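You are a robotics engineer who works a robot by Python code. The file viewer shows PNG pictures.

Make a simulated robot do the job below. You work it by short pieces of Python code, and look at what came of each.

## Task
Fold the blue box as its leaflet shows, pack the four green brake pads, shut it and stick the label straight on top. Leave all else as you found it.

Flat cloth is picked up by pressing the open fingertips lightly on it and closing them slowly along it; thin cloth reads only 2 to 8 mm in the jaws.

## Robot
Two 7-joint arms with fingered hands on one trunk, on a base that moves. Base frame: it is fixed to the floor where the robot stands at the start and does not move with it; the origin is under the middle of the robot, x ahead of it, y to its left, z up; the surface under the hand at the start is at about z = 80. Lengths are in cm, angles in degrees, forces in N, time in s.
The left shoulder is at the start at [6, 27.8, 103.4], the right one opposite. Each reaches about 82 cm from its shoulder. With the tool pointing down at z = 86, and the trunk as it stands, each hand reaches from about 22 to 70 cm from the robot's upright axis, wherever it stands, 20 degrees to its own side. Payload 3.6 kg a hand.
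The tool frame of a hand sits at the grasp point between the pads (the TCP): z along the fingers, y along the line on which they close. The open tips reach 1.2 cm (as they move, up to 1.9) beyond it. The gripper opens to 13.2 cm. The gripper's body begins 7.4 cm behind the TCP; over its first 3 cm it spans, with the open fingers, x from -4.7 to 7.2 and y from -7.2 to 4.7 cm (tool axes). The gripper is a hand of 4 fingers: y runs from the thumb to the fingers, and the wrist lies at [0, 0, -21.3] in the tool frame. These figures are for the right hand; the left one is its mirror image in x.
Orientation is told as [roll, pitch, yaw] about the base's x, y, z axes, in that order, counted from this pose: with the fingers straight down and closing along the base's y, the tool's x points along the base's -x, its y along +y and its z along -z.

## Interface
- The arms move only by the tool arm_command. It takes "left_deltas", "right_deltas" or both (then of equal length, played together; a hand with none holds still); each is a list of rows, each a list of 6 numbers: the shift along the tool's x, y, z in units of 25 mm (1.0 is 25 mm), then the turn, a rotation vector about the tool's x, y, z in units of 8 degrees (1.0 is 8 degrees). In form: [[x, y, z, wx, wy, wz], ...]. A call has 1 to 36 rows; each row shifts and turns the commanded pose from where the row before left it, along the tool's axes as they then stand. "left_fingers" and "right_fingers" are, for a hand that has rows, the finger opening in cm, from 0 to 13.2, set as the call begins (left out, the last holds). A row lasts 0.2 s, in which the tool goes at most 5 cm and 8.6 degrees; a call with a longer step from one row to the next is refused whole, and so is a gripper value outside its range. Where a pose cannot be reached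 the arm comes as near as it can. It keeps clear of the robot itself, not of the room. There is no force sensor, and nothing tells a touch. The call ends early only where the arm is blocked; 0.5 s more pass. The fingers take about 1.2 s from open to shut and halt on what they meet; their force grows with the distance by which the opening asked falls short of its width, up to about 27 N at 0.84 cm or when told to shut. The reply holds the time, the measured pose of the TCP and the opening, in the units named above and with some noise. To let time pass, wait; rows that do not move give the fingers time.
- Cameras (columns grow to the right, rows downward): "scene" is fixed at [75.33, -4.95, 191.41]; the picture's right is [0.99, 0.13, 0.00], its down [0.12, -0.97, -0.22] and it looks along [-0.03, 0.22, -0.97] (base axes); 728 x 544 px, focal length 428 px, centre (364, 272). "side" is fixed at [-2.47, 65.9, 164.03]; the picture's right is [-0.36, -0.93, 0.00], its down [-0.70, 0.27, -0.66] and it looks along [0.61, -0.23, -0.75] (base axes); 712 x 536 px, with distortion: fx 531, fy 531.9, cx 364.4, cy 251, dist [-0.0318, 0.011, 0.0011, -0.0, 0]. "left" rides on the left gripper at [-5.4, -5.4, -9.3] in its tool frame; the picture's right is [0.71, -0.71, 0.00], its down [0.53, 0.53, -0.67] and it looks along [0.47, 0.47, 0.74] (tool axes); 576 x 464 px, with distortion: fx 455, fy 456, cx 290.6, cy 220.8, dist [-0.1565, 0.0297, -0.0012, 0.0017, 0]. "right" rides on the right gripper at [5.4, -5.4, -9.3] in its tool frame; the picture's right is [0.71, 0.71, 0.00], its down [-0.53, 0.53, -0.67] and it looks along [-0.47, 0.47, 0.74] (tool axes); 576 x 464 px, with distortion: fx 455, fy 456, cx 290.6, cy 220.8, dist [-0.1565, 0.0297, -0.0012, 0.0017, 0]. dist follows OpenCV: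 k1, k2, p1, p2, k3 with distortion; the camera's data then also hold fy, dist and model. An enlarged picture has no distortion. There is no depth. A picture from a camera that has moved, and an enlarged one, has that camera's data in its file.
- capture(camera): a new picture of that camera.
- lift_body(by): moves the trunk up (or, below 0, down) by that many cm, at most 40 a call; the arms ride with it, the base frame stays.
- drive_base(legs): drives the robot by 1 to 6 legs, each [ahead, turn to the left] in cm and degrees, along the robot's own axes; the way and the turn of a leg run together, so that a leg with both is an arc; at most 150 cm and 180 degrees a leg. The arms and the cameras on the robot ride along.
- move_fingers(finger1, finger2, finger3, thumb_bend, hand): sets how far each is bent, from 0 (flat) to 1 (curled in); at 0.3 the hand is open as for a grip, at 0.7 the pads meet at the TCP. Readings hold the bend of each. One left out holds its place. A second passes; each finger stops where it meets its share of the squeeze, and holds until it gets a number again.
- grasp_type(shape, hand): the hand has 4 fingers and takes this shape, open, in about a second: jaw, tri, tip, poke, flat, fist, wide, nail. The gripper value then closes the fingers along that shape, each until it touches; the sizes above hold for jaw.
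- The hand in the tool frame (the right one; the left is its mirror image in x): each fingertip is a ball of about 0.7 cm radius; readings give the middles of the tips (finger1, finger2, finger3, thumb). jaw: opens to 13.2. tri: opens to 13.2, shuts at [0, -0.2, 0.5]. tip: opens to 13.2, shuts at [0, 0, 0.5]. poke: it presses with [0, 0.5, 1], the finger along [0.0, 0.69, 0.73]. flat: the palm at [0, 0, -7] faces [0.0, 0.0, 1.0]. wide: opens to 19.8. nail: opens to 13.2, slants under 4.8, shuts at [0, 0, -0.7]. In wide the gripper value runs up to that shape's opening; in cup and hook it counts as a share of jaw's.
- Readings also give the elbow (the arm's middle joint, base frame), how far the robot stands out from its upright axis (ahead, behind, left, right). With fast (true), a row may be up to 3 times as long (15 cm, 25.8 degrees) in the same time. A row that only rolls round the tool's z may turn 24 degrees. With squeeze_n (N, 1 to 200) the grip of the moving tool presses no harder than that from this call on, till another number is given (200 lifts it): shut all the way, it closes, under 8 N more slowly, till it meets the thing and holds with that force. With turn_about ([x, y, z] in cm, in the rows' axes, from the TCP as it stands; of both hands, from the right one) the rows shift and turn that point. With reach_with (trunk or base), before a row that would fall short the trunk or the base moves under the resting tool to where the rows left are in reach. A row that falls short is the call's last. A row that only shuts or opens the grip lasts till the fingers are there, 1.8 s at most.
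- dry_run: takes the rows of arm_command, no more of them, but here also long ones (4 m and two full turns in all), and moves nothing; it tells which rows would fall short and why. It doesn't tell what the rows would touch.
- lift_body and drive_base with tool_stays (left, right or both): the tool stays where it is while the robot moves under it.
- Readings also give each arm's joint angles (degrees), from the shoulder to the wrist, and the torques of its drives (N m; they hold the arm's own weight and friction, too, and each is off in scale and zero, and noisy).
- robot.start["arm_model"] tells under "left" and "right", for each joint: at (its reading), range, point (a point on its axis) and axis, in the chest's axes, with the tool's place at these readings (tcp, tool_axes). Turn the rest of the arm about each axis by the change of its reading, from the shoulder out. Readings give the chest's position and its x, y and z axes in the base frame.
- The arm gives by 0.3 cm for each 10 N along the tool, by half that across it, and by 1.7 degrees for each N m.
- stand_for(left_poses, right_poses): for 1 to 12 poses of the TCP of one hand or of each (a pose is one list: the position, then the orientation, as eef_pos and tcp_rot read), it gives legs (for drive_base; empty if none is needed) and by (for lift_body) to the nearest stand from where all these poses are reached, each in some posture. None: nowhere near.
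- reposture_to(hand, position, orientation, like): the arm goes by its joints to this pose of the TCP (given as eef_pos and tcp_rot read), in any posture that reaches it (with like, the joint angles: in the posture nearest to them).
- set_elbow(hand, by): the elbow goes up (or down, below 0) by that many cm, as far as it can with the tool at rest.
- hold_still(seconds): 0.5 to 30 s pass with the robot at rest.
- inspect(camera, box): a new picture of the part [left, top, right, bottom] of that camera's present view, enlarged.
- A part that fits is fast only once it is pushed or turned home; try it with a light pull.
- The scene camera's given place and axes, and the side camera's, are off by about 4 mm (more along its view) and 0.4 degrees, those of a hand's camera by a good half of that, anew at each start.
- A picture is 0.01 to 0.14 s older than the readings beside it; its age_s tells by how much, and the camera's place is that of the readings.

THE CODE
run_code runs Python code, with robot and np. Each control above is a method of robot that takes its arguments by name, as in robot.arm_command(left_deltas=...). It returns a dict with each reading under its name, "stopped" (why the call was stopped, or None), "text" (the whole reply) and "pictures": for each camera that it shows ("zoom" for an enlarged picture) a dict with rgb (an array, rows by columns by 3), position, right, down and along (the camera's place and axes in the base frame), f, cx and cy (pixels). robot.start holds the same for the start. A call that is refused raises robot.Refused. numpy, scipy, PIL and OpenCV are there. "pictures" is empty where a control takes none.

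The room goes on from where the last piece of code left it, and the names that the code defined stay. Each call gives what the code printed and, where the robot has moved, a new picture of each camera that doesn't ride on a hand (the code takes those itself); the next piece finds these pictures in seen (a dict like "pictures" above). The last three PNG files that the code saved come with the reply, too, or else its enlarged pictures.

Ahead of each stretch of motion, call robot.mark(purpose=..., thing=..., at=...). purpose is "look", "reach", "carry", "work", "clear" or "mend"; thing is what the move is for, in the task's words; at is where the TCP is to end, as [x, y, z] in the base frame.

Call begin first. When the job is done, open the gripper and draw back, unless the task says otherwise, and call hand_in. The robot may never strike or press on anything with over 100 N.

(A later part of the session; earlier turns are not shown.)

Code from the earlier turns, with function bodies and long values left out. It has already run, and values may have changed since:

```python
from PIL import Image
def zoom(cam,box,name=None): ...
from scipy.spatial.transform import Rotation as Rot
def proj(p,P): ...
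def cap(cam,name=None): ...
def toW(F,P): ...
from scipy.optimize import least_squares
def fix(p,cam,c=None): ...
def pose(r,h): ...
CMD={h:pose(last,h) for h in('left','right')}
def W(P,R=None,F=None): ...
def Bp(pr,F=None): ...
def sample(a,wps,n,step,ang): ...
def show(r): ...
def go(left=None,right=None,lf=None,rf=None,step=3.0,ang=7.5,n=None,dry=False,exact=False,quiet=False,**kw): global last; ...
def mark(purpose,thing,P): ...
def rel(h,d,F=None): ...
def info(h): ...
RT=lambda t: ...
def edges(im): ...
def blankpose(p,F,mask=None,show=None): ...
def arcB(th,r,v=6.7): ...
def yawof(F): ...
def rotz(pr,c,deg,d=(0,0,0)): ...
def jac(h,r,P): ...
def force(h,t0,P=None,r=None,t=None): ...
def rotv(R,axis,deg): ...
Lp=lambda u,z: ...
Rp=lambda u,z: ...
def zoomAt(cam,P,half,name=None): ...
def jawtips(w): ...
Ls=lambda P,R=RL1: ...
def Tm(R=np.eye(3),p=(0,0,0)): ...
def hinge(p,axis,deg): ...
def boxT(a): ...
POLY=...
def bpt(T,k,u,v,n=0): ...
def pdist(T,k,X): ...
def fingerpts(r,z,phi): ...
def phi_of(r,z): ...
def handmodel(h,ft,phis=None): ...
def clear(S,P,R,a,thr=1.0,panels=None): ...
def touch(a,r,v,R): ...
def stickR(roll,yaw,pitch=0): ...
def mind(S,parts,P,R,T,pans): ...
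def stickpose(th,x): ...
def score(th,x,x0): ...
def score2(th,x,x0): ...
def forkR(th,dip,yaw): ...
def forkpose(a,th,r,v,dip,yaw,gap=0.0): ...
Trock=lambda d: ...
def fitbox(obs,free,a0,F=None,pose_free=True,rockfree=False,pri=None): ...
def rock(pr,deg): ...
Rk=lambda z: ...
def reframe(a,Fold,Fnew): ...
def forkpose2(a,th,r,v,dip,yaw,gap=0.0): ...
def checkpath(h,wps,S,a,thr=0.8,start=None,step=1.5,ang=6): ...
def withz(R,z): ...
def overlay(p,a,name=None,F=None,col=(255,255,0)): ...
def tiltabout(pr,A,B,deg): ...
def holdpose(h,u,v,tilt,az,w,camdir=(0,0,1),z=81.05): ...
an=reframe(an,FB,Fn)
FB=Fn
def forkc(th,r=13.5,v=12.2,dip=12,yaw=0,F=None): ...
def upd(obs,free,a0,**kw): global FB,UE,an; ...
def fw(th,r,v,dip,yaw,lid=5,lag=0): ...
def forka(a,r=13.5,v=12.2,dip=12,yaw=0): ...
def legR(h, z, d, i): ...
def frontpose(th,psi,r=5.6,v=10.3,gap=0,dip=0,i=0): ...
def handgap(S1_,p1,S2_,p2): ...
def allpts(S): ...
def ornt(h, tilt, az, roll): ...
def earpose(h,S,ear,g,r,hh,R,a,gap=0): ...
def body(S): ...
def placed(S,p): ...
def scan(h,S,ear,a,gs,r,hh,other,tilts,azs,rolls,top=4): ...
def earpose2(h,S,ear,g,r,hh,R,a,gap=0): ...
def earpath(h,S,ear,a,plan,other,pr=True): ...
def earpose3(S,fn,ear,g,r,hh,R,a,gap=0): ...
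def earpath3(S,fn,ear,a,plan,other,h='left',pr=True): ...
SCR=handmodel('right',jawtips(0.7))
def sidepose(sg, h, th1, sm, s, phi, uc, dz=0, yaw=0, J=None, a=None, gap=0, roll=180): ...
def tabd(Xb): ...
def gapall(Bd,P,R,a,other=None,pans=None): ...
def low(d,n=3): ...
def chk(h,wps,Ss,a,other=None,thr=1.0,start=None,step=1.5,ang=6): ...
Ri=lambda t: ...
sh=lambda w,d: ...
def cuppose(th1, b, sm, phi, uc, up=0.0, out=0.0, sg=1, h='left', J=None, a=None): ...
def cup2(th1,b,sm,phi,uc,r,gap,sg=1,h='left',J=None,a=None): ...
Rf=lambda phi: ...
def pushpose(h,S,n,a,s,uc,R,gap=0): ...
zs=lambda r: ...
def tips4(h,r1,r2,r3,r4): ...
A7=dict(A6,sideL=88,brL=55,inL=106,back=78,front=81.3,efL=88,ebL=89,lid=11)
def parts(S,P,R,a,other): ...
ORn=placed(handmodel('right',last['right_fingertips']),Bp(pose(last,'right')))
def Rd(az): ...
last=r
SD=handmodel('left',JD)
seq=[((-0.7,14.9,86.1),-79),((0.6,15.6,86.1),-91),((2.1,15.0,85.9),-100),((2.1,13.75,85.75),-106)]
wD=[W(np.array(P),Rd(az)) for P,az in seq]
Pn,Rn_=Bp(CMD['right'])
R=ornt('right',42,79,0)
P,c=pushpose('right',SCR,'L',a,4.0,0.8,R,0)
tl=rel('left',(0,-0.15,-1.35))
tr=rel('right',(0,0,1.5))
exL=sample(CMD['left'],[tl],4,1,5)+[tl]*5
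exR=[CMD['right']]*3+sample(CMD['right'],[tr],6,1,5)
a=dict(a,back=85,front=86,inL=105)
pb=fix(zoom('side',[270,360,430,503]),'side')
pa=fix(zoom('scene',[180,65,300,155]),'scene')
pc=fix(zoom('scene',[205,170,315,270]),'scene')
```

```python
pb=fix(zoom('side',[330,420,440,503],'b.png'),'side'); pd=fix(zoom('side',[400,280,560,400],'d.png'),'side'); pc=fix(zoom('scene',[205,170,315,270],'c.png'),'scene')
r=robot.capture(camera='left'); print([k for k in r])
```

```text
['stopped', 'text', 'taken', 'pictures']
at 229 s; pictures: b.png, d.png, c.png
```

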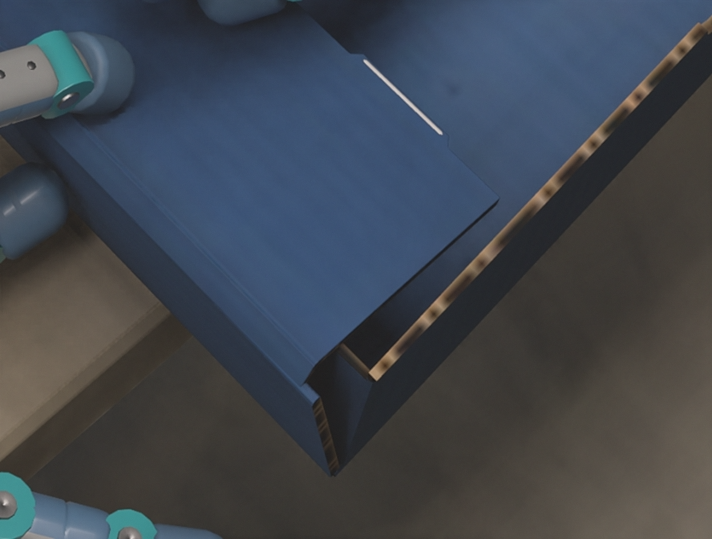

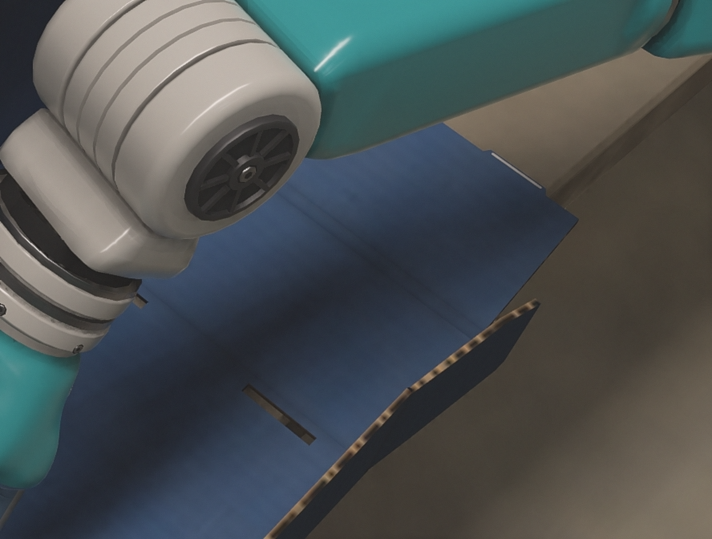

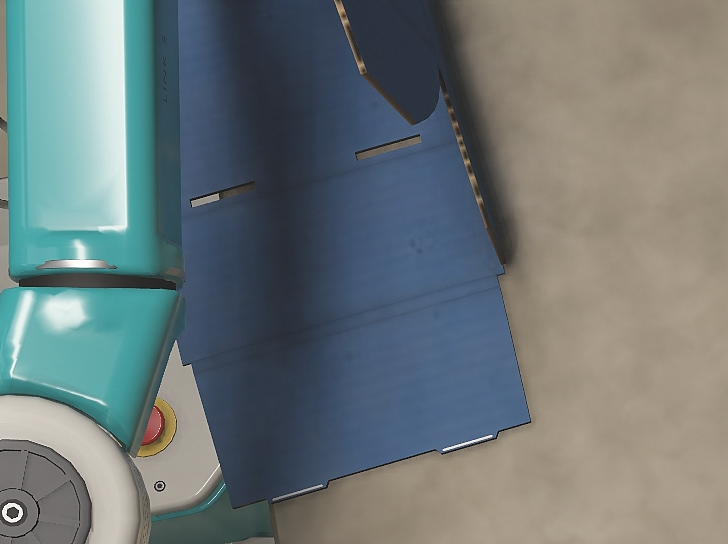

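```python
obs=[(pc,'inR',-7.48,-27.8,(233,509)),(pc,'inR',7.48,-27.8,(530,422)),(pc,'base',4.28,-11.87,(388,147)),(pc,'base',-4.28,-11.87,(222,194)),(pd,'base',-4.28,-11.87,(279,414)),(pd,'inR',-7.48,-27.8,(577,219)),
(pb,'inL',-7.48,27.8,(497,202)),(pb,'sideL',-8.15,19.95,(319,402)),(pb,'sideL',-8.15,12.42,(337,471)),(pb,'front',-15.45,12.2,(373,376)),(pd,'efR',-15.35,-12.17,(410,391)),(pb,'inL',-7.8,20.55,(322,362)),(pb,'brL',-7.8,19.95,(305,383)),(pc,'ebR',13.8,-19.8,(483,222)),(pc,'wingR',28.35,-17.9,(364,73))]
FBold=FB
upd(obs,['sideL','brL','inL','front','back','lid'],dict(A7,sideL=84,brL=80,inL=120,front=86,back=88,lid=10),rockfree=True)
A8={k:v for k,v in an.items() if k!='T'}
info('left');info('right'); show(last)
pa=fix(zoom('scene',[160,45,320,165]),'scene'); overlay(pa,an,'a.png'); pe=fix(zoom('side',[230,220,540,500]),'side'); overlay(pe,an,'b.png'); overlay(pb,an,'c.png');
```

```text
pose [-1.04 -0.35 -1.5 ] rock 0.8 {'sideL': np.float64(82.8), 'brL': np.float64(66.2), 'inL': np.float64(124.7), 'front': np.float64(85.0), 'back': np.float64(85.5), 'lid': np.float64(12.4)} res [0.08 0.08 0.05 0.11 0.05 0.13 0.06 0.14 0.07 0.08 0.1  0.13 0.09 0.26 0.03]
in table frame [-18.15  -2.99   0.  ] yaw 4.5 edge [array([ -5.24, -22.67,   0.  ]), array([-3.21,  3.25,  0.  ]), array([-1.18, 29.18,  0.  ])] robot [-42.61   5.26   0.  ]
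left tips [[-8.49, 17.04, 85.03], [0.01, 12.25, 88.37], [9.13, 12.17, 85.0], [0.5, 13.76, 83.57]] tool [[-9.48, -0.03, -0.79], [-0.04, 3.92, 0.48], [8.79, -0.03, -0.43], [0.03, -1.13, 0.61]] tq [6.91, 5.72, 3.61, 2.34, -0.13, 0.33, 0.06]
right tips [[2.45, 9.06, 88.9], [2.25, 7.92, 88.02], [0.14, 8.2, 87.14], [1.06, 9.38, 88.87]] tool [[1.01, 0.02, 0.52], [-0.03, 1.04, 0.4], [-1.98, -0.03, 1.01], [0.04, -1.02, 0.6]] tq [11.84, 2.62, 4.37, 3.19, 0.09, 0.58, 0.07]
left B [ 0.51 13.95 84.84] err [ 0.19 -0.01  0.44] ang 0.4 w 8.09 q [32, 44, -27, 99, -64, 70, 111]
right B [ 1.6   8.32 88.82] err [ 0.04 -0.07  0.06] ang 0.4 w 0.48 q [71, 29, -58, 101, 79, -60, 128]
at 229 s; pictures: a.png, b.png, c.png
```

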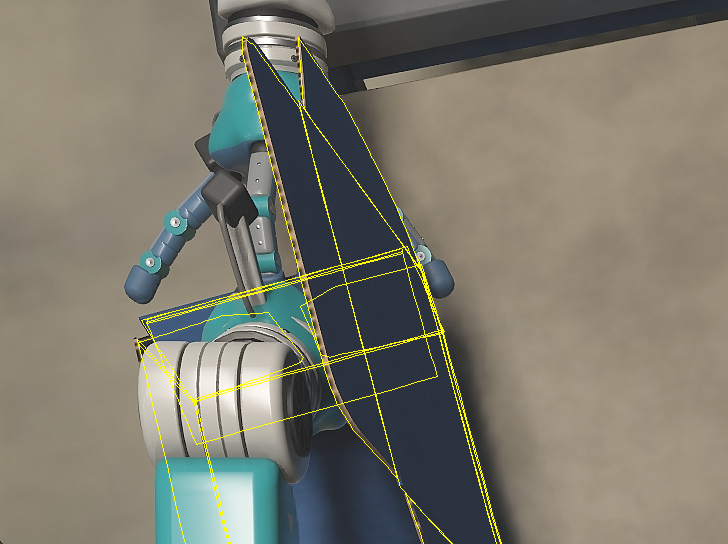

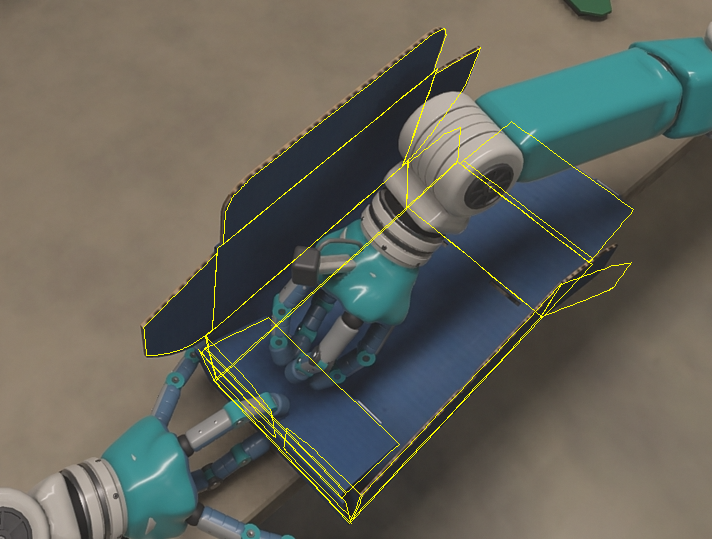

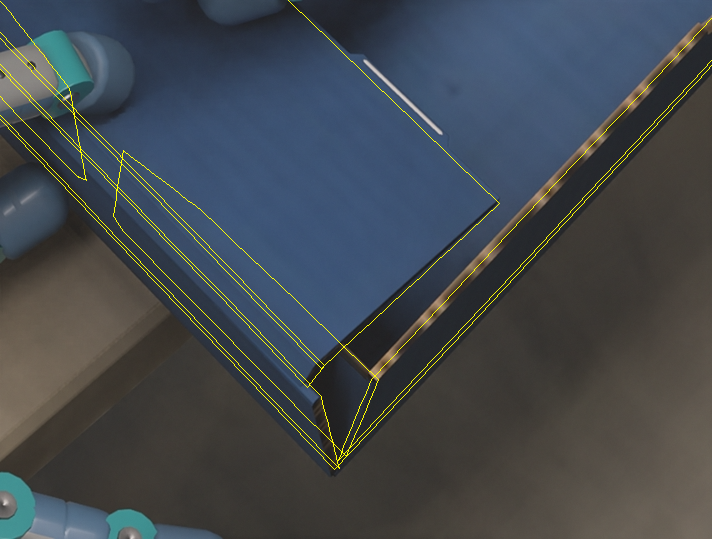

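```python
A8=dict(A8,efL=88,ebL=88); OLw=placed(handmodel('left',last['left_fingertips']),Bp(pose(last,'left')))
def rpush(th,b,sm,s,t,uc=1.0,az=77):
    a=dict(A8,sideL=th,brL=b,inL=sm); R=ornt('right',t,az,0); P,c=pushpose('right',SCR,'L',a,s,uc,R,0)
    print(th,sm,P,c,low(gapall(allpts(SCR),P,R,a,OLw,[k for k in POLY if k not in('inL','efL','ebL')]),3)); return W(P+[0,0.05,-0.1],R)
ws=[rpush(83,66,125,4.3,42,1.3),rpush(86,69,129,4.3,43),rpush(88,73,136,4.3,44)]
Pl,Rl=Bp(CMD['left']); print(Pl)
l1=W(Pl+[-0.2,-0.25,0.0],Rl); l2=W(Pl+[-0.25,-0.15,-0.75],Rl)
exR=sample(CMD['right'],ws[:1],3,1,5); exR+=sample(ws[0],ws[1:],5,0.4,5); exR+=[ws[-1]]*3
exL=[CMD['left']]*5+sample(CMD['left'],[l1],3,1,5)+sample(l1,[l2],3,1,5)
mark('work','left inner wall of the blue box',ws[-1][0])
r=go(left=exL,right=exR,exact=True); info('left'); info('right')
a=dict(A8,sideL=88,brL=75,inL=136)
pb=fix(zoom('side',[330,420,440,503]),'side'); overlay(pb,a,'b.png'); pe=fix(zoom('side',[230,220,540,500]),'side'); overlay(pe,a,'a.png');
```

```text
83 125 [ 1.22  8.18 87.25] 4.8 [(1.59, 'hand'), (2.54, 'tuck'), (2.6, 'lid')]
86 129 [ 0.92  7.94 86.66] 4.9 [(1.9, 'hand'), (2.59, 'brL'), (3.01, 'tuck')]
88 136 [ 0.92  8.01 85.92] 4.9 [(1.98, 'hand'), (2.33, 'brL'), (2.73, 'sideL')]
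[ 0.32 13.97 84.4 ]
left B [ 0.28 13.76 84.13] err [ 0.21 -0.06  0.48] ang 0.5 w 8.08 q [31, 43, -28, 98, -64, 70, 110]
right B [ 0.94  7.92 85.75] err [ 0.02 -0.13 -0.07] ang 0.3 w 0.54 q [67, 30, -60, 104, 72, -56, 133]
left tips [[-8.72, 16.83, 84.32], [-0.23, 11.79, 88.12], [8.81, 11.91, 84.24], [0.27, 13.64, 82.71]] tool [[-9.48, -0.03, -0.79], [0.01, 4.44, 0.57], [8.72, -0.04, -0.31], [0.01, -1.3, 0.59]] tq [6.29, 6.06, 2.62, 3.08, -0.09, 0.88, -0.01]
right tips [[1.84, 8.61, 85.86], [1.61, 7.7, 84.97], [0.19, 7.92, 84.92], [0.42, 8.88, 85.88]] tool [[1.01, 0.02, 0.52], [0.08, 0.92, 0.52], [-1.01, -0.02, 0.48], [-0.02, -0.99, 0.47]] tq [11.85, 2.1, 4.47, 3.43, 0.07, 0.59, -0.02]
at 232 s; pictures: scene, side, b.png, a.png
```

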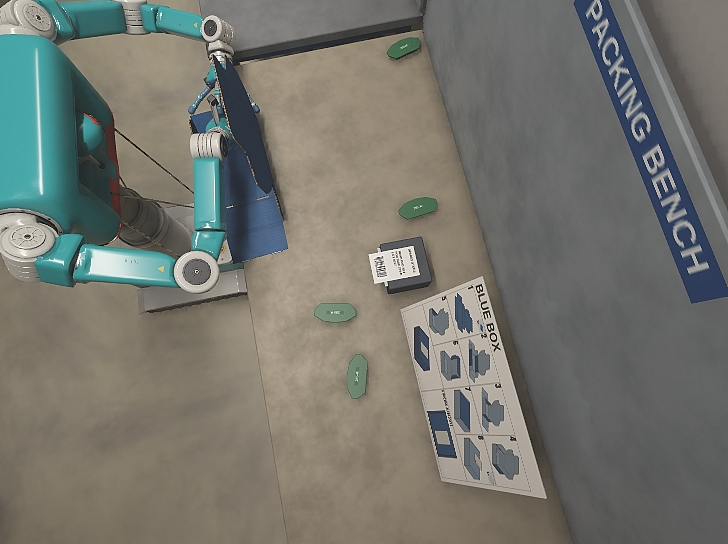

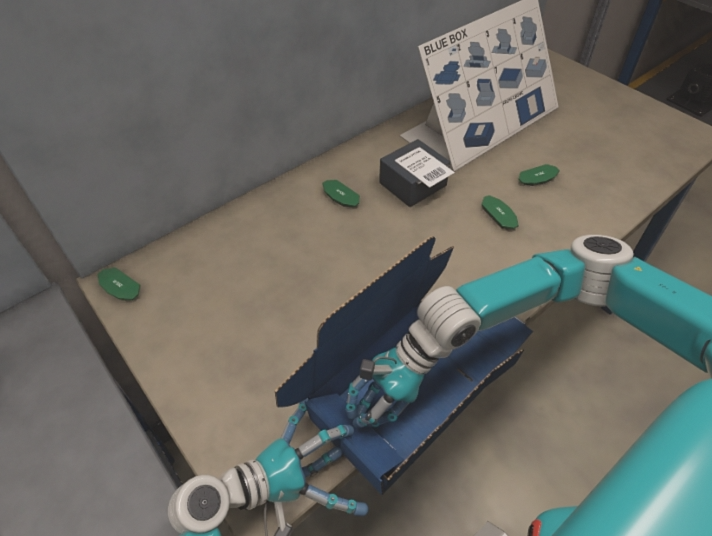

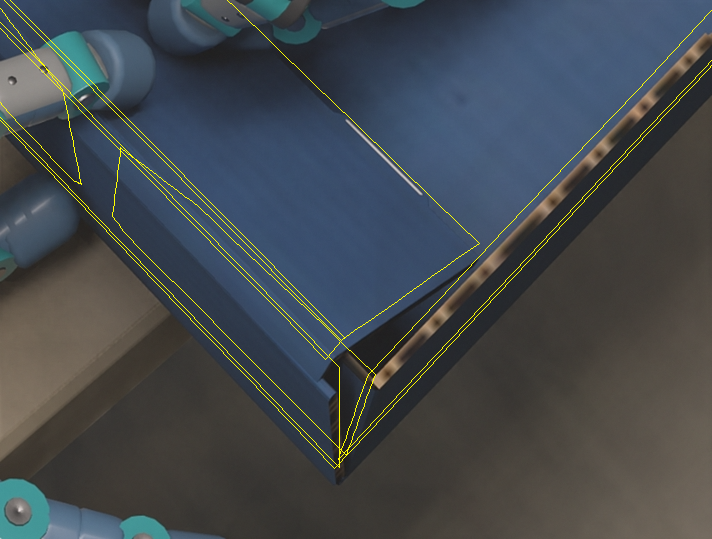

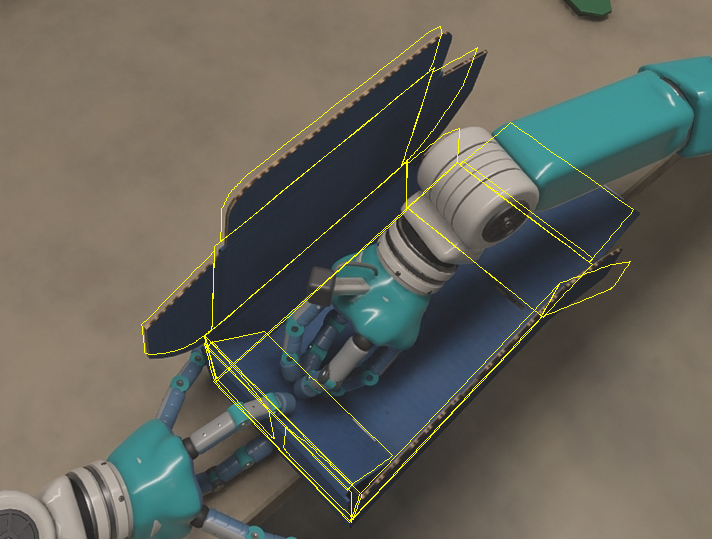

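```python
OLw=placed(handmodel('left',last['left_fingertips']),Bp(pose(last,'left')))
ws=[rpush(87,80,152,4.4,47),rpush(88,85,166,4.5,51),rpush(89,90,180,4.6,55)]
mark('work','left inner wall of the blue box',ws[-1][0])
Pl,Rl=Bp(CMD['left']); tl=W(Pl+[0.1,0.0,0],Rl)
r=go(left=[tl],right=ws,step=0.4,ang=3); info('left'); info('right'); print(r['text'][-400:])
a=dict(A8,sideL=89,brL=88,inL=178)
pb=fix(zoom('side',[330,420,440,503]),'side'); overlay(pb,a,'b.png'); pa=fix(zoom('scene',[170,90,270,165],'a.png'),'scene'); pr_=cap('right','r.png')
```

```text
87 152 [ 0.92  8.64 84.94] 3.6 [(1.26, 'hand'), (2.1, 'brL'), (2.19, 'sideL')]
88 166 [ 0.91  9.24 84.07] 3.8 [(1.27, 'hand'), (1.49, 'sideL'), (1.84, 'brL')]
89 180 [ 0.91 10.06 83.38] 4.0 [(0.6, 'sideL'), (1.21, 'hand'), (1.42, 'brL')]
left B [ 0.21 13.84 84.05] err [0.04 0.03 0.4 ] ang 0.4 w 8.03 q [31, 44, -28, 98, -65, 70, 110]
right B [ 0.85  9.89 83.21] err [-0.06 -0.22 -0.07] ang 0.4 w 0.63 q [58, 28, -60, 102, 68, -44, 127]
left tips [[-8.79, 16.91, 84.24], [-0.2, 11.99, 87.61], [8.74, 11.99, 84.17], [0.22, 13.82, 83.12]] tool [[-9.48, -0.03, -0.79], [0.08, 3.99, 0.55], [8.72, -0.04, -0.31], [0.01, -0.87, 0.34]] tq [8.27, 5.47, 4.27, 3.65, 0.27, 0.17, 0.09]
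right tips [[1.74, 10.54, 83.49], [1.56, 9.81, 82.43], [0.19, 10.14, 82.32], [0.42, 10.77, 83.5]] tool [[1.01, 0.02, 0.52], [0.08, 0.92, 0.52], [-0.97, -0.02, 0.59], [0.05, -0.91, 0.46]] tq [11.16, 0.8, 3.75, 4.02, 0.21, 0.71, 0.0]
2.42, 9.94, 92.72]
left joints allow a turn about the tool's z of: [280.0, -140.0]
right joints allow a turn about the tool's z of: [70.0, -360.0]
trunk travel left (down, up): [-34.9, 32.7]
robot x, y, heading: [-8.51, 34.12, 18.5]
stands out: [51.3, 25.5, 55.0, 42.0]
chest position: [-7.08, 34.62, 107.14]
chest axes: [[0.9461, 0.3175, -0.0641], [-0.3182, 0.948, 0.0001], [0.0608, 0.0203, 0.9979]]
at 234 s; pictures: scene, side, b.png, a.png, r.png
```

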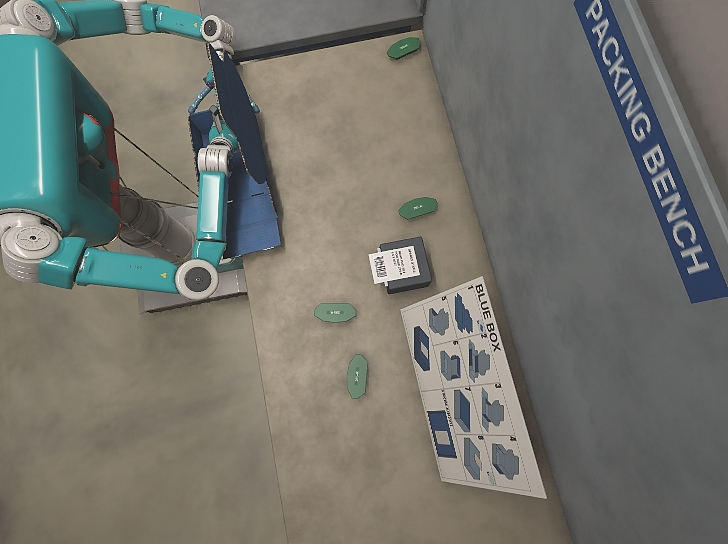

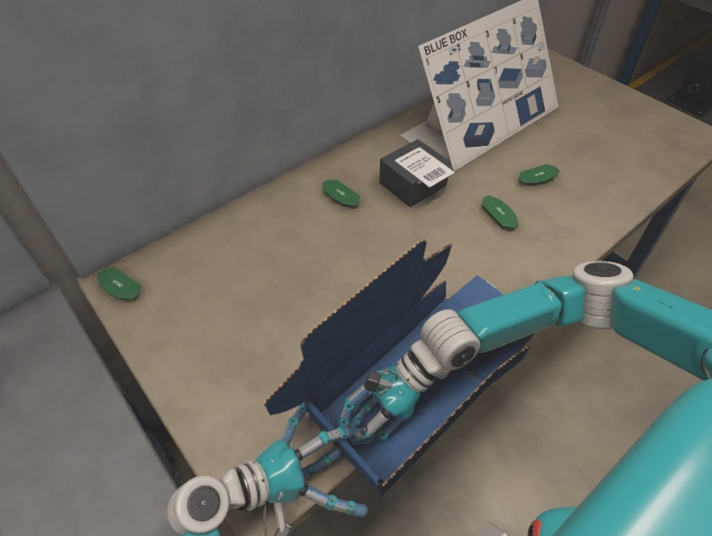

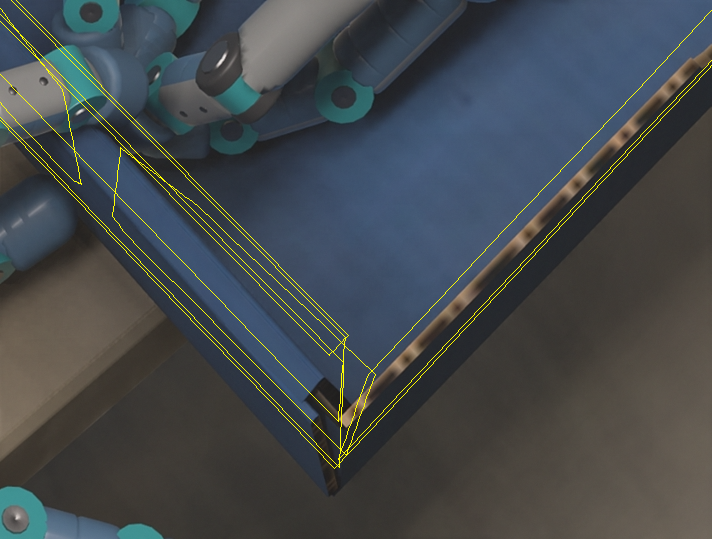

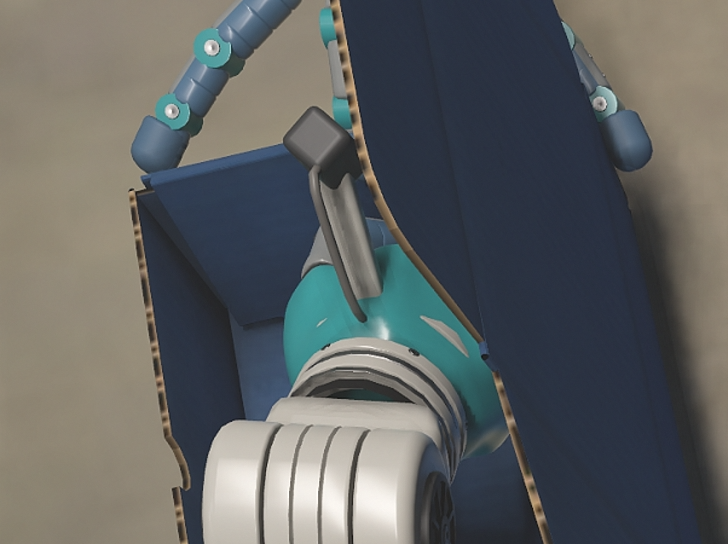

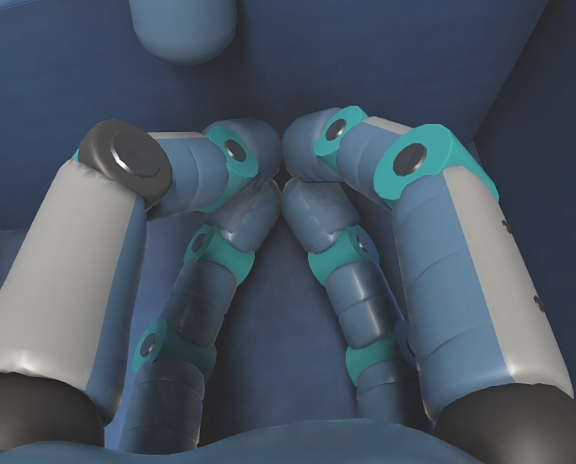

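```python
pd=fix(zoom('side',[400,240,560,360],'d.png'),'side'); pc=fix(zoom('scene',[205,170,315,270],'c.png'),'scene'); pl=cap('left','l.png')
```

```text
at 234 s; pictures: d.png, c.png, l.png
```

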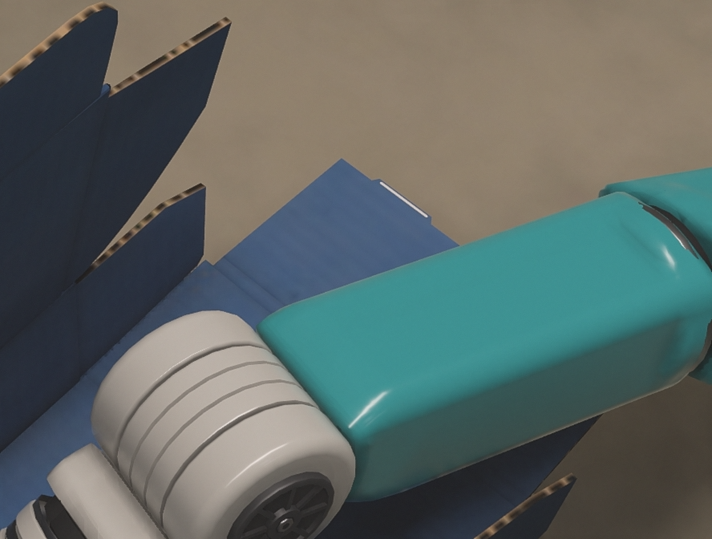

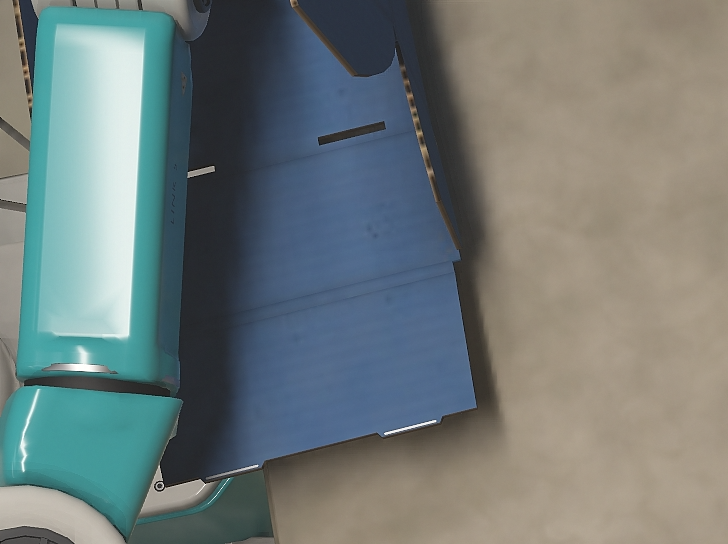

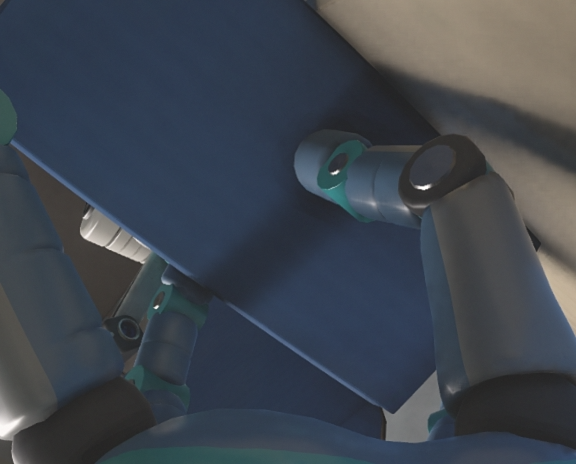

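```python
def fit6(obs,free,a0,w=0.001):
    def build(x):
        a=dict(a0)
        for i,k in enumerate(free): a[k]=x[6+i]
        a['T']=Tm(np.eye(3),(x[0],x[1],80+x[2]))@Tm(Rot.from_euler('xyz',x[3:6],degrees=True).as_matrix(),(0,0,0))@Tm(np.eye(3),(0,0,-80)); return a
    x0=np.r_[np.zeros(6),[a0.get(k,0) for k in free]]
    def res(x):
        T=boxT(build(x)); o=[]
        for p,k,u,v,uv in obs:
            P=toW(FB,bpt(T,k,u,v,0.1)); d=(P-p['position'])@p['along']; o.append((proj(p,P)-uv)*d/p['f'])
        o.append((x-x0)*w); return np.concatenate(o)
    s=least_squares(res,x0); x=s.x; r=s.fun[:2*len(obs)].reshape(-1,2)
    print('xyz',x[:3],'rpy',x[3:6],{k:round(float(x[6+i]),1) for i,k in enumerate(free)},'res',np.linalg.norm(r,axis=1).round(2)); return build(x)
obs=[(pc,'inR',-7.48,-27.8,(163,487)),(pc,'inR',7.48,-27.8,(476,408)),(pc,'base',4.28,-11.87,(352,133)),(pd,'inR',7.48,-27.8,(342,159)),(pd,'sideR',8.15,-19.95,(205,262)),(pc,'sideR',8.15,-19.95,(459,260)),(pd,'ebR',13.8,-19.8,(203,186)),(pc,'ebR',13.8,-19.8,(437,201)),
(pb,'sideL',-8.15,19.95,(318,419)),(pb,'sideL',-8.15,12.42,(335,490)),(pb,'front',-15.45,12.2,(345,420)),(pb,'inL',-7.8,20.55,(324,381)),(pb,'brL',-7.8,19.95,(306,400)),(pa,'inL',-7.48,27.8,(243,327)),(pa,'sideL',-8.15,19.95,(143,178)),(pa,'front',-15.45,12.2,(133,192)),(pd,'wingR',28.35,-17.9,(227,21))]
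a6=fit6(obs,['sideL','brL','inL','front','back','lid','sideR'],dict(A8,sideL=89,brL=85,inL=170))
T=boxT(a6); print([bpt(T,'base',u,v) for u,v in POLY['base']], bpt(T,'sideL',0,19.95),bpt(T,'inL',0,20.55),bpt(T,'inL',0,28.1))
overlay(pb,a6,'b.png'); overlay(pa,a6,'a.png');
```

```text
xyz [-0.79  0.08  1.36] rpy [-5.97 -0.48 -2.2 ] {'sideL': 89.1, 'brL': 82.2, 'inL': 171.9, 'front': 85.1, 'back': 84.8, 'lid': 14.2, 'sideR': 0.1} res [0.1  0.04 0.07 0.06 0.06 0.07 0.05 0.04 0.16 0.1  0.08 0.11 0.07 0.03 0.05 0.04 0.05]
[array([ -9.37, -11.94,  82.72]), array([  6.82, -12.56,  82.85]), array([ 7.79, 12.13, 80.27]), array([-8.4 , 12.75, 80.13])] [-0.34 13.34 87.68] [-0.36 12.76 87.83] [-0.37 10.8  80.54]
at 234 s; pictures: b.png, a.png
```

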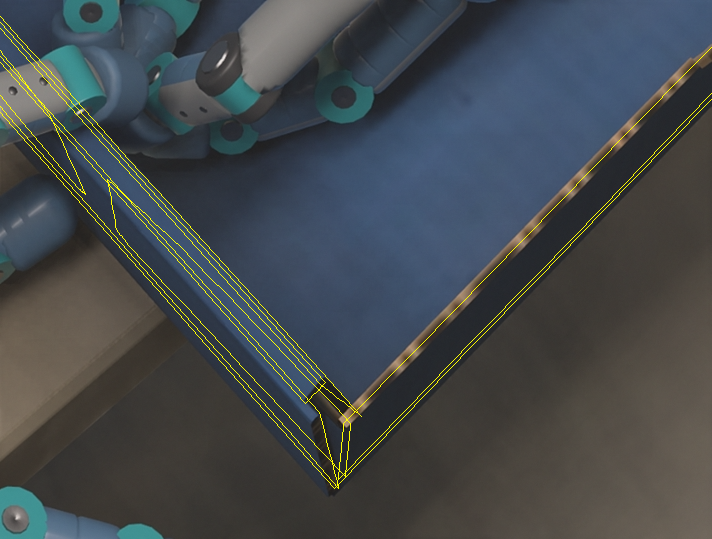

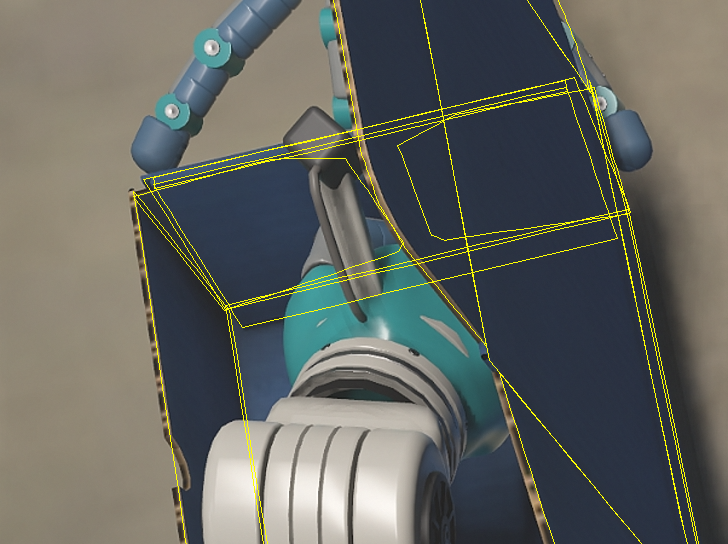

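```python
Pl,Rl=Bp(CMD['left']); print(Pl)
l1=W(Pl+[0.0,-0.1,1.3],Rl); l2=W(Pl+[0.0,-0.45,3.0],Rl)
mark('work','top of the left side wall',l2[0])
r=go(left=[l1,l2],step=0.6); info('left')
r=robot.move_fingers(finger2=0.6,hand='left'); last=r; info('left'); info('right')
pb=fix(zoom('side',[330,420,440,503],'b.png'),'side'); pa=fix(zoom('scene',[170,90,270,165],'a.png'),'scene'); pc=fix(zoom('scene',[205,170,315,270],'c.png'),'scene')
```

```text
[ 0.17 13.82 83.65]
left B [ 0.36 13.52 86.75] err [0.19 0.15 0.1 ] ang 0.2 w 7.96 q [34, 45, -27, 101, -64, 69, 114]
right B [ 0.86  9.9  83.21] err [-0.05 -0.22 -0.07] ang 0.5 w 0.65 q [58, 28, -60, 102, 68, -44, 127]
left tips [[-8.62, 16.63, 87.01], [0.05, 12.23, 89.35], [8.33, 11.46, 86.71], [0.39, 13.44, 86.2]] tool [[-9.48, -0.03, -0.79], [0.02, 2.9, 0.34], [8.23, -0.03, -0.01], [0.05, -0.49, 0.25]] tq [10.0, 5.34, 6.63, 4.21, 0.69, -0.21, 0.0]
left tips [[-8.68, 16.5, 87.08], [-0.07, 12.16, 88.82], [8.18, 11.36, 86.8], [0.23, 13.41, 84.86]] tool [[-9.48, -0.03, -0.79], [-0.06, 2.32, 0.51], [8.13, -0.01, -0.02], [-0.07, -1.84, 0.67]] tq [10.32, 5.69, 6.32, 4.25, 0.79, -0.21, 0.07]
right tips [[1.74, 10.56, 83.5], [1.56, 9.83, 82.45], [0.19, 10.16, 82.34], [0.26, 10.92, 83.46]] tool [[1.01, 0.02, 0.52], [0.08, 0.92, 0.52], [-0.97, -0.02, 0.59], [-0.08, -1.05, 0.56]] tq [11.28, 1.55, 4.38, 4.76, 0.16, 0.9, 0.01]
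at 237 s; pictures: scene, side, b.png, a.png, c.png
```

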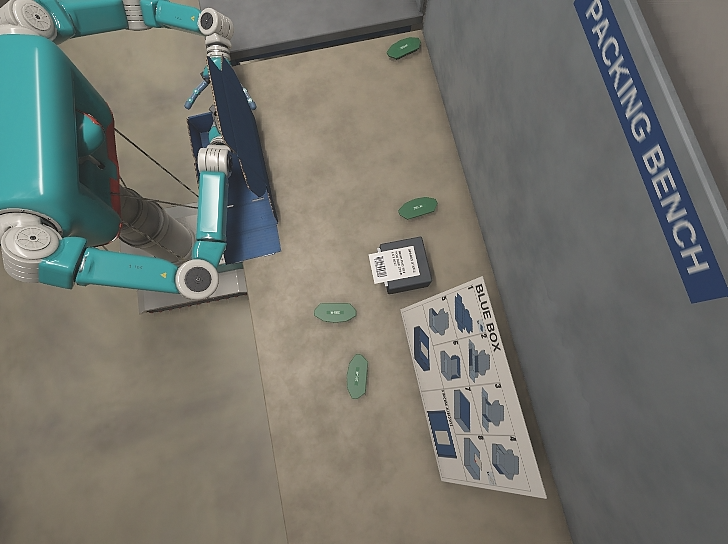

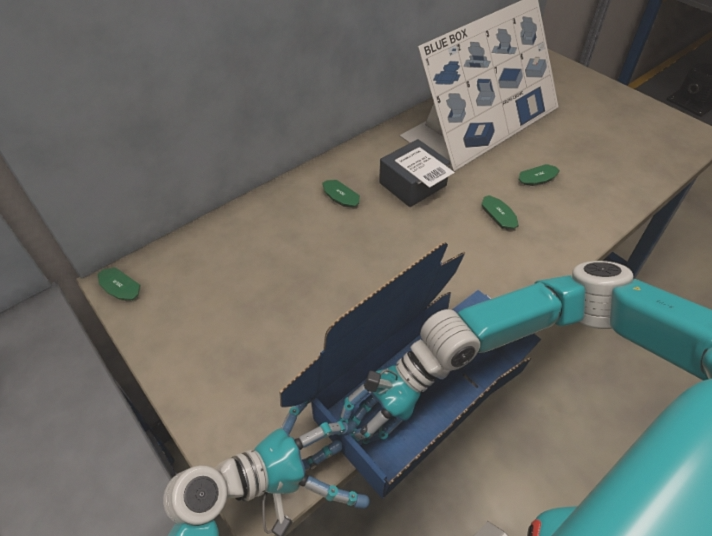

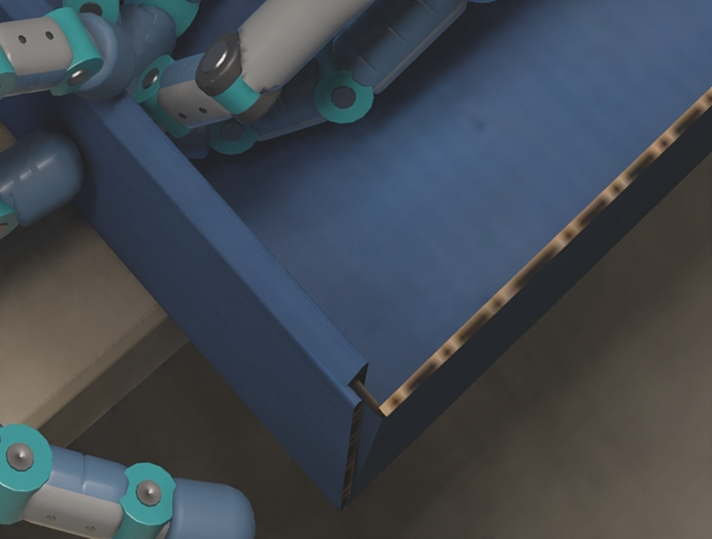

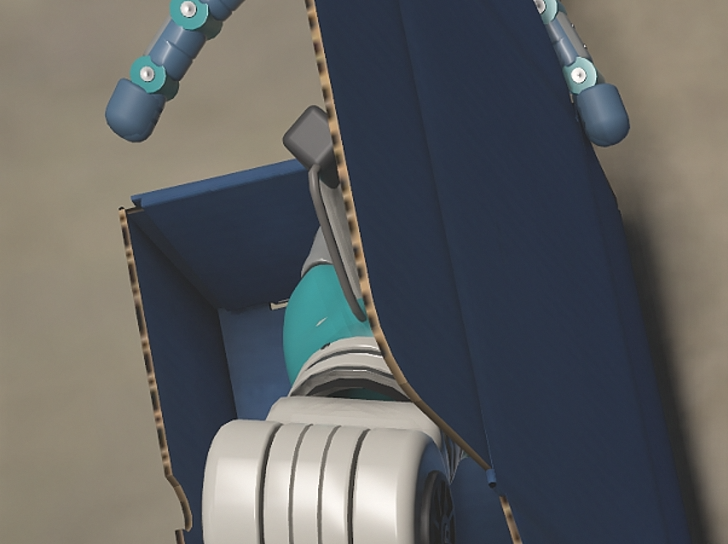

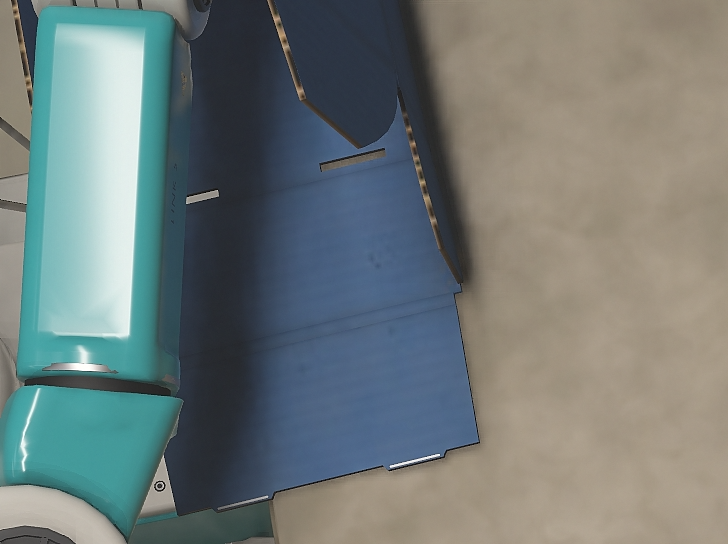

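```python
pd=fix(zoom('side',[400,240,560,360],'d.png'),'side'); pe=fix(zoom('scene',[205,125,245,155],'e.png'),'scene')
obs=[(pc,'inR',-7.48,-27.8,(178,516)),(pc,'inR',7.48,-27.8,(479,442)),(pc,'base',4.28,-11.87,(352,160)),(pc,'sideR',8.15,-19.95,(462,291)),(pc,'ebR',13.8,-19.8,(440,247)),
(pb,'sideL',-8.15,19.95,(358,406)),(pb,'sideL',-8.15,12.42,(346,503)),(pb,'front',-15.45,12.2,(386,411)),(pb,'inL',-7.8,20.55,(366,366)),(pb,'brL',-7.8,19.95,(349,385)),(pa,'inL',-7.48,27.8,(228,311)),(pa,'sideL',-8.15,19.95,(133,198)),(pa,'front',-15.45,12.2,(123,209)),(pc,'wingR',28.35,-17.9,(302,98))]
a6=fit6(obs,['sideL','brL','inL','front','back','lid'],dict(A8,sideL=89,brL=85,inL=176))
T=boxT(a6); print([bpt(T,'base',u,v) for u,v in POLY['base']], bpt(T,'sideL',0,19.95),bpt(T,'inL',0,20.55),bpt(T,'inL',0,28.1))
overlay(pd,a6,'d.png');
```

```text
xyz [-1.3  -0.    0.22] rpy [ 0.17 -0.85 -2.73] {'sideL': 89.4, 'brL': 69.0, 'inL': 178.3, 'front': 84.9, 'back': 85.5, 'lid': 14.9} res [0.06 0.03 0.05 0.11 0.01 0.19 0.11 0.06 0.12 0.08 0.   0.02 0.01 0.04]
[array([ -9.98, -12.02,  80.2 ]), array([  6.2 , -12.8 ,  80.44]), array([ 7.38, 12.02, 80.51]), array([-8.8 , 12.79, 80.27])] [-0.82 12.46 87.92] [-0.85 11.9  88.14] [-0.75 11.62 80.59]
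at 237 s; pictures: e.png, d.png
```

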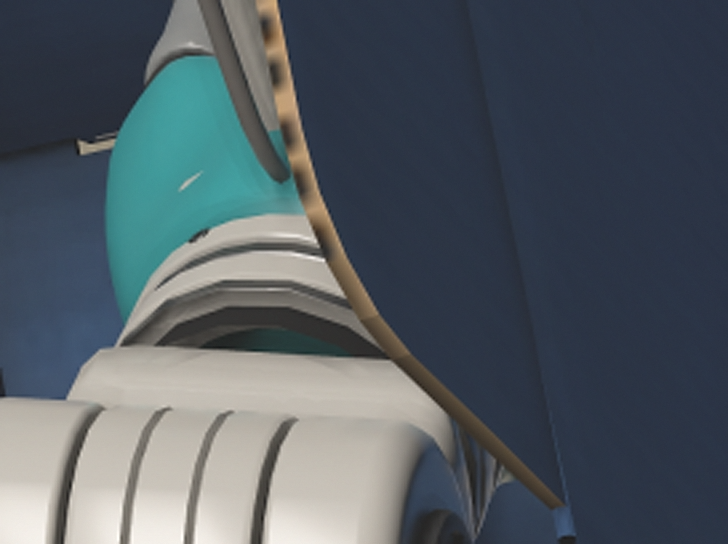

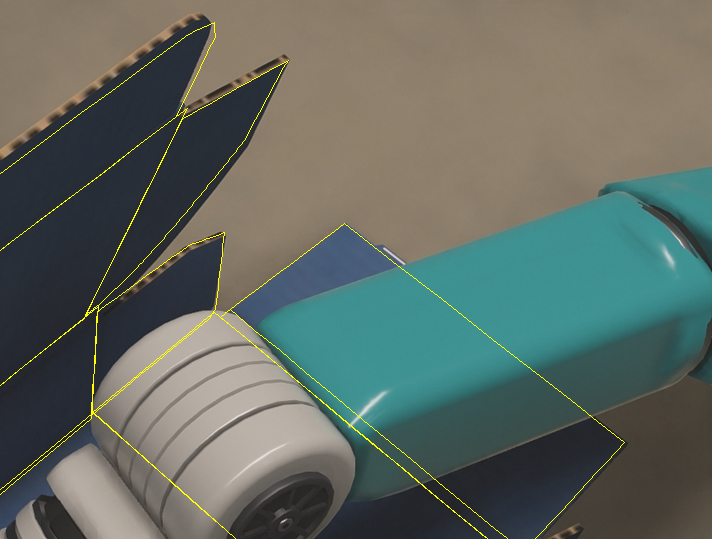

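```python
tl=rel('left',(0.15,0,-2.0)); tr=rel('right',(0,0.2,-0.5))
mark('work','top of the left side wall',tl[0])
r=go(left=[tl],right=[tr],step=0.33); info('left'); info('right'); print([k for k in r if k not in last0] if 'last0' in globals() else r['text'][-120:])
pb=fix(zoom('side',[330,420,440,503],'b.png'),'side'); pe=fix(zoom('scene',[190,110,238,146],'e.png'),'scene'); pr_=cap('right','r.png')
```

```text
left B [ 0.49 13.54 85.45] err [0.17 0.18 0.8 ] ang 0.8 w 8.06 q [32, 43, -27, 99, -64, 70, 111]
right B [ 0.87 10.13 82.86] err [-0.03 -0.18  0.08] ang 0.5 w 0.72 q [58, 28, -61, 102, 68, -43, 127]
left tips [[-8.5, 16.65, 85.62], [0.06, 11.82, 88.31], [8.37, 11.53, 85.5], [0.44, 13.35, 84.17]] tool [[-9.48, -0.03, -0.79], [0.03, 3.29, 0.73], [8.13, -0.01, -0.02], [-0.01, -1.14, 0.61]] tq [5.99, 5.36, -1.06, 1.82, -1.0, 0.55, 0.08]
right tips [[1.77, 10.77, 83.13], [1.59, 10.05, 82.08], [0.22, 10.38, 81.97], [0.43, 11.01, 83.16]] tool [[1.01, 0.02, 0.52], [0.08, 0.92, 0.52], [-0.97, -0.02, 0.59], [0.04, -0.93, 0.44]] tq [11.32, 0.21, 3.72, 5.26, 0.43, 0.79, -0.02]
sition: [-7.14, 34.62, 107.18]
chest axes: [[0.9461, 0.3175, -0.0633], [-0.3182, 0.948, -0.0001], [0.06, 0.0202, 0.998]]
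at 239 s; pictures: scene, side, b.png, e.png, r.png
```

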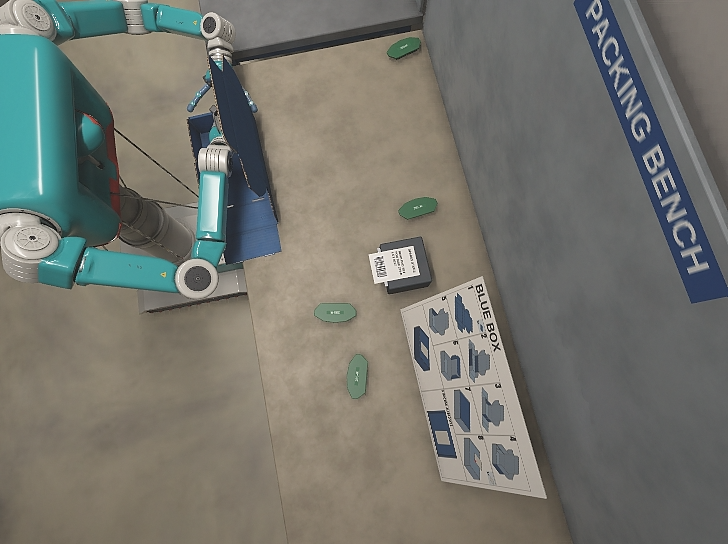

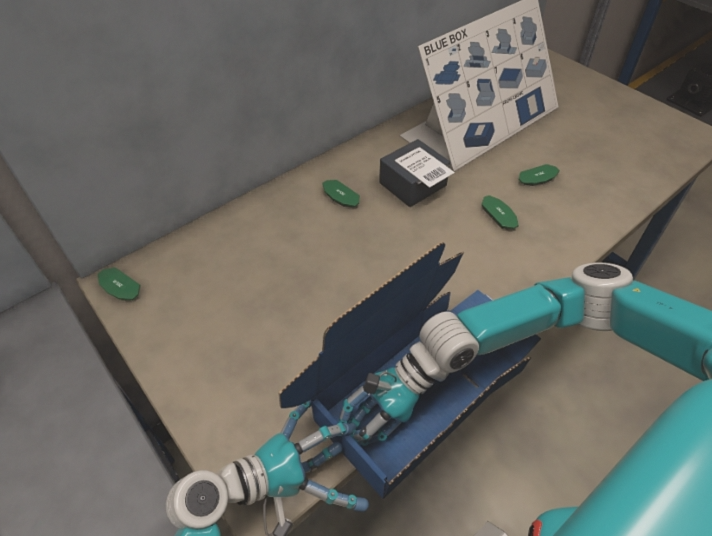

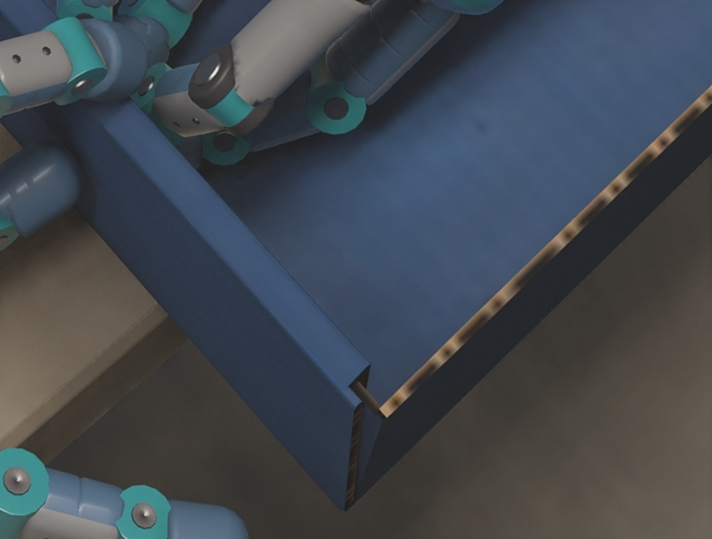

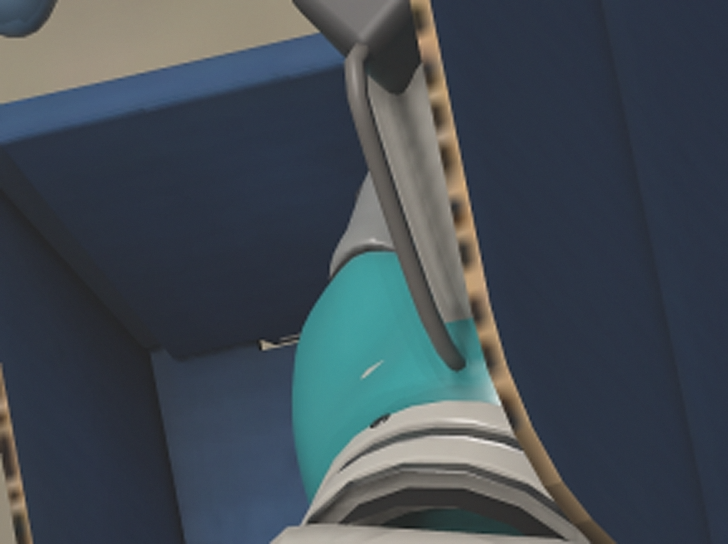

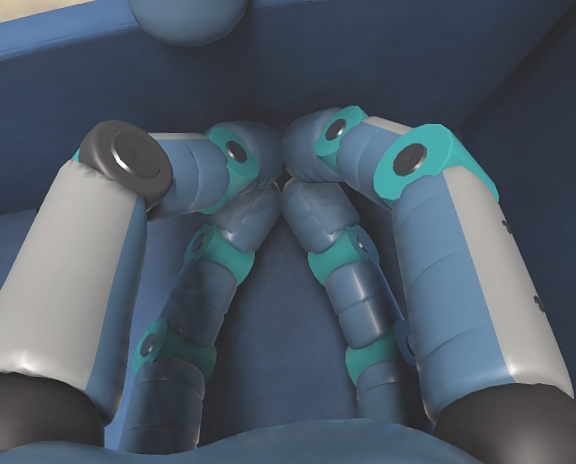

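```python
print(last['text']); pe=fix(zoom('scene',[198,126,218,141],'e.png'),'scene'); z=robot.inspect(camera='right',box=[0,120,160,260]); Image.fromarray(z['pictures']['zoom']['rgb']).save('r.png'); pl=cap('left','l.png')
```

```text
time: 238.7
left_eef_pos: [27.55, 59.14, 85.45]
left_tcp_rot: [70.7, 0.4, -170.6]
left_gripper_width: 8.06
left_shape: fingers
left_bend: [0.08, 0.54, 0.22, 0.67]
left_fingertips: [[-9.48, -0.03, -0.79], [0.03, 3.29, 0.73], [8.13, -0.01, -0.02], [-0.01, -1.14, 0.61]]
left_joint angles: [32.2, 43.0, -26.6, 98.7, -64.2, 70.1, 111.4]
left_joint torques: [5.99, 5.36, -1.06, 1.82, -1.0, 0.55, 0.08]
left_elbow: [-3.82, 84.88, 88.16]
right_eef_pos: [29.28, 56.17, 82.86]
right_tcp_rot: [-44.7, 35.5, -139.1]
right_gripper_width: 0.72
right_shape: jaw
right_bend: [0.68, 0.69, 0.68, 0.67]
right_fingertips: [[1.01, 0.02, 0.52], [0.08, 0.92, 0.52], [-0.97, -0.02, 0.59], [0.04, -0.93, 0.44]]
right_joint angles: [58.1, 27.9, -60.7, 101.8, 67.7, -43.4, 126.8]
right_joint torques: [11.32, 0.21, 3.72, 5.26, 0.43, 0.79, -0.02]
right_elbow: [32.46, 10.6, 92.77]
left joints allow a turn about the tool's z of: [290.0, -140.0]
right joints allow a turn about the tool's z of: [70.0, -360.0]
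trunk travel left (down, up): [-34.9, 32.7]
robot x, y, heading: [-8.51, 34.12, 18.5]
stands out: [50.9, 25.5, 54.7, 41.8]
chest position: [-7.14, 34.62, 107.18]
chest axes: [[0.9461, 0.3175, -0.0633], [-0.3182, 0.948, -0.0001], [0.06, 0.0202, 0.998]]
at 239 s; pictures: e.png, r.png, l.png
```

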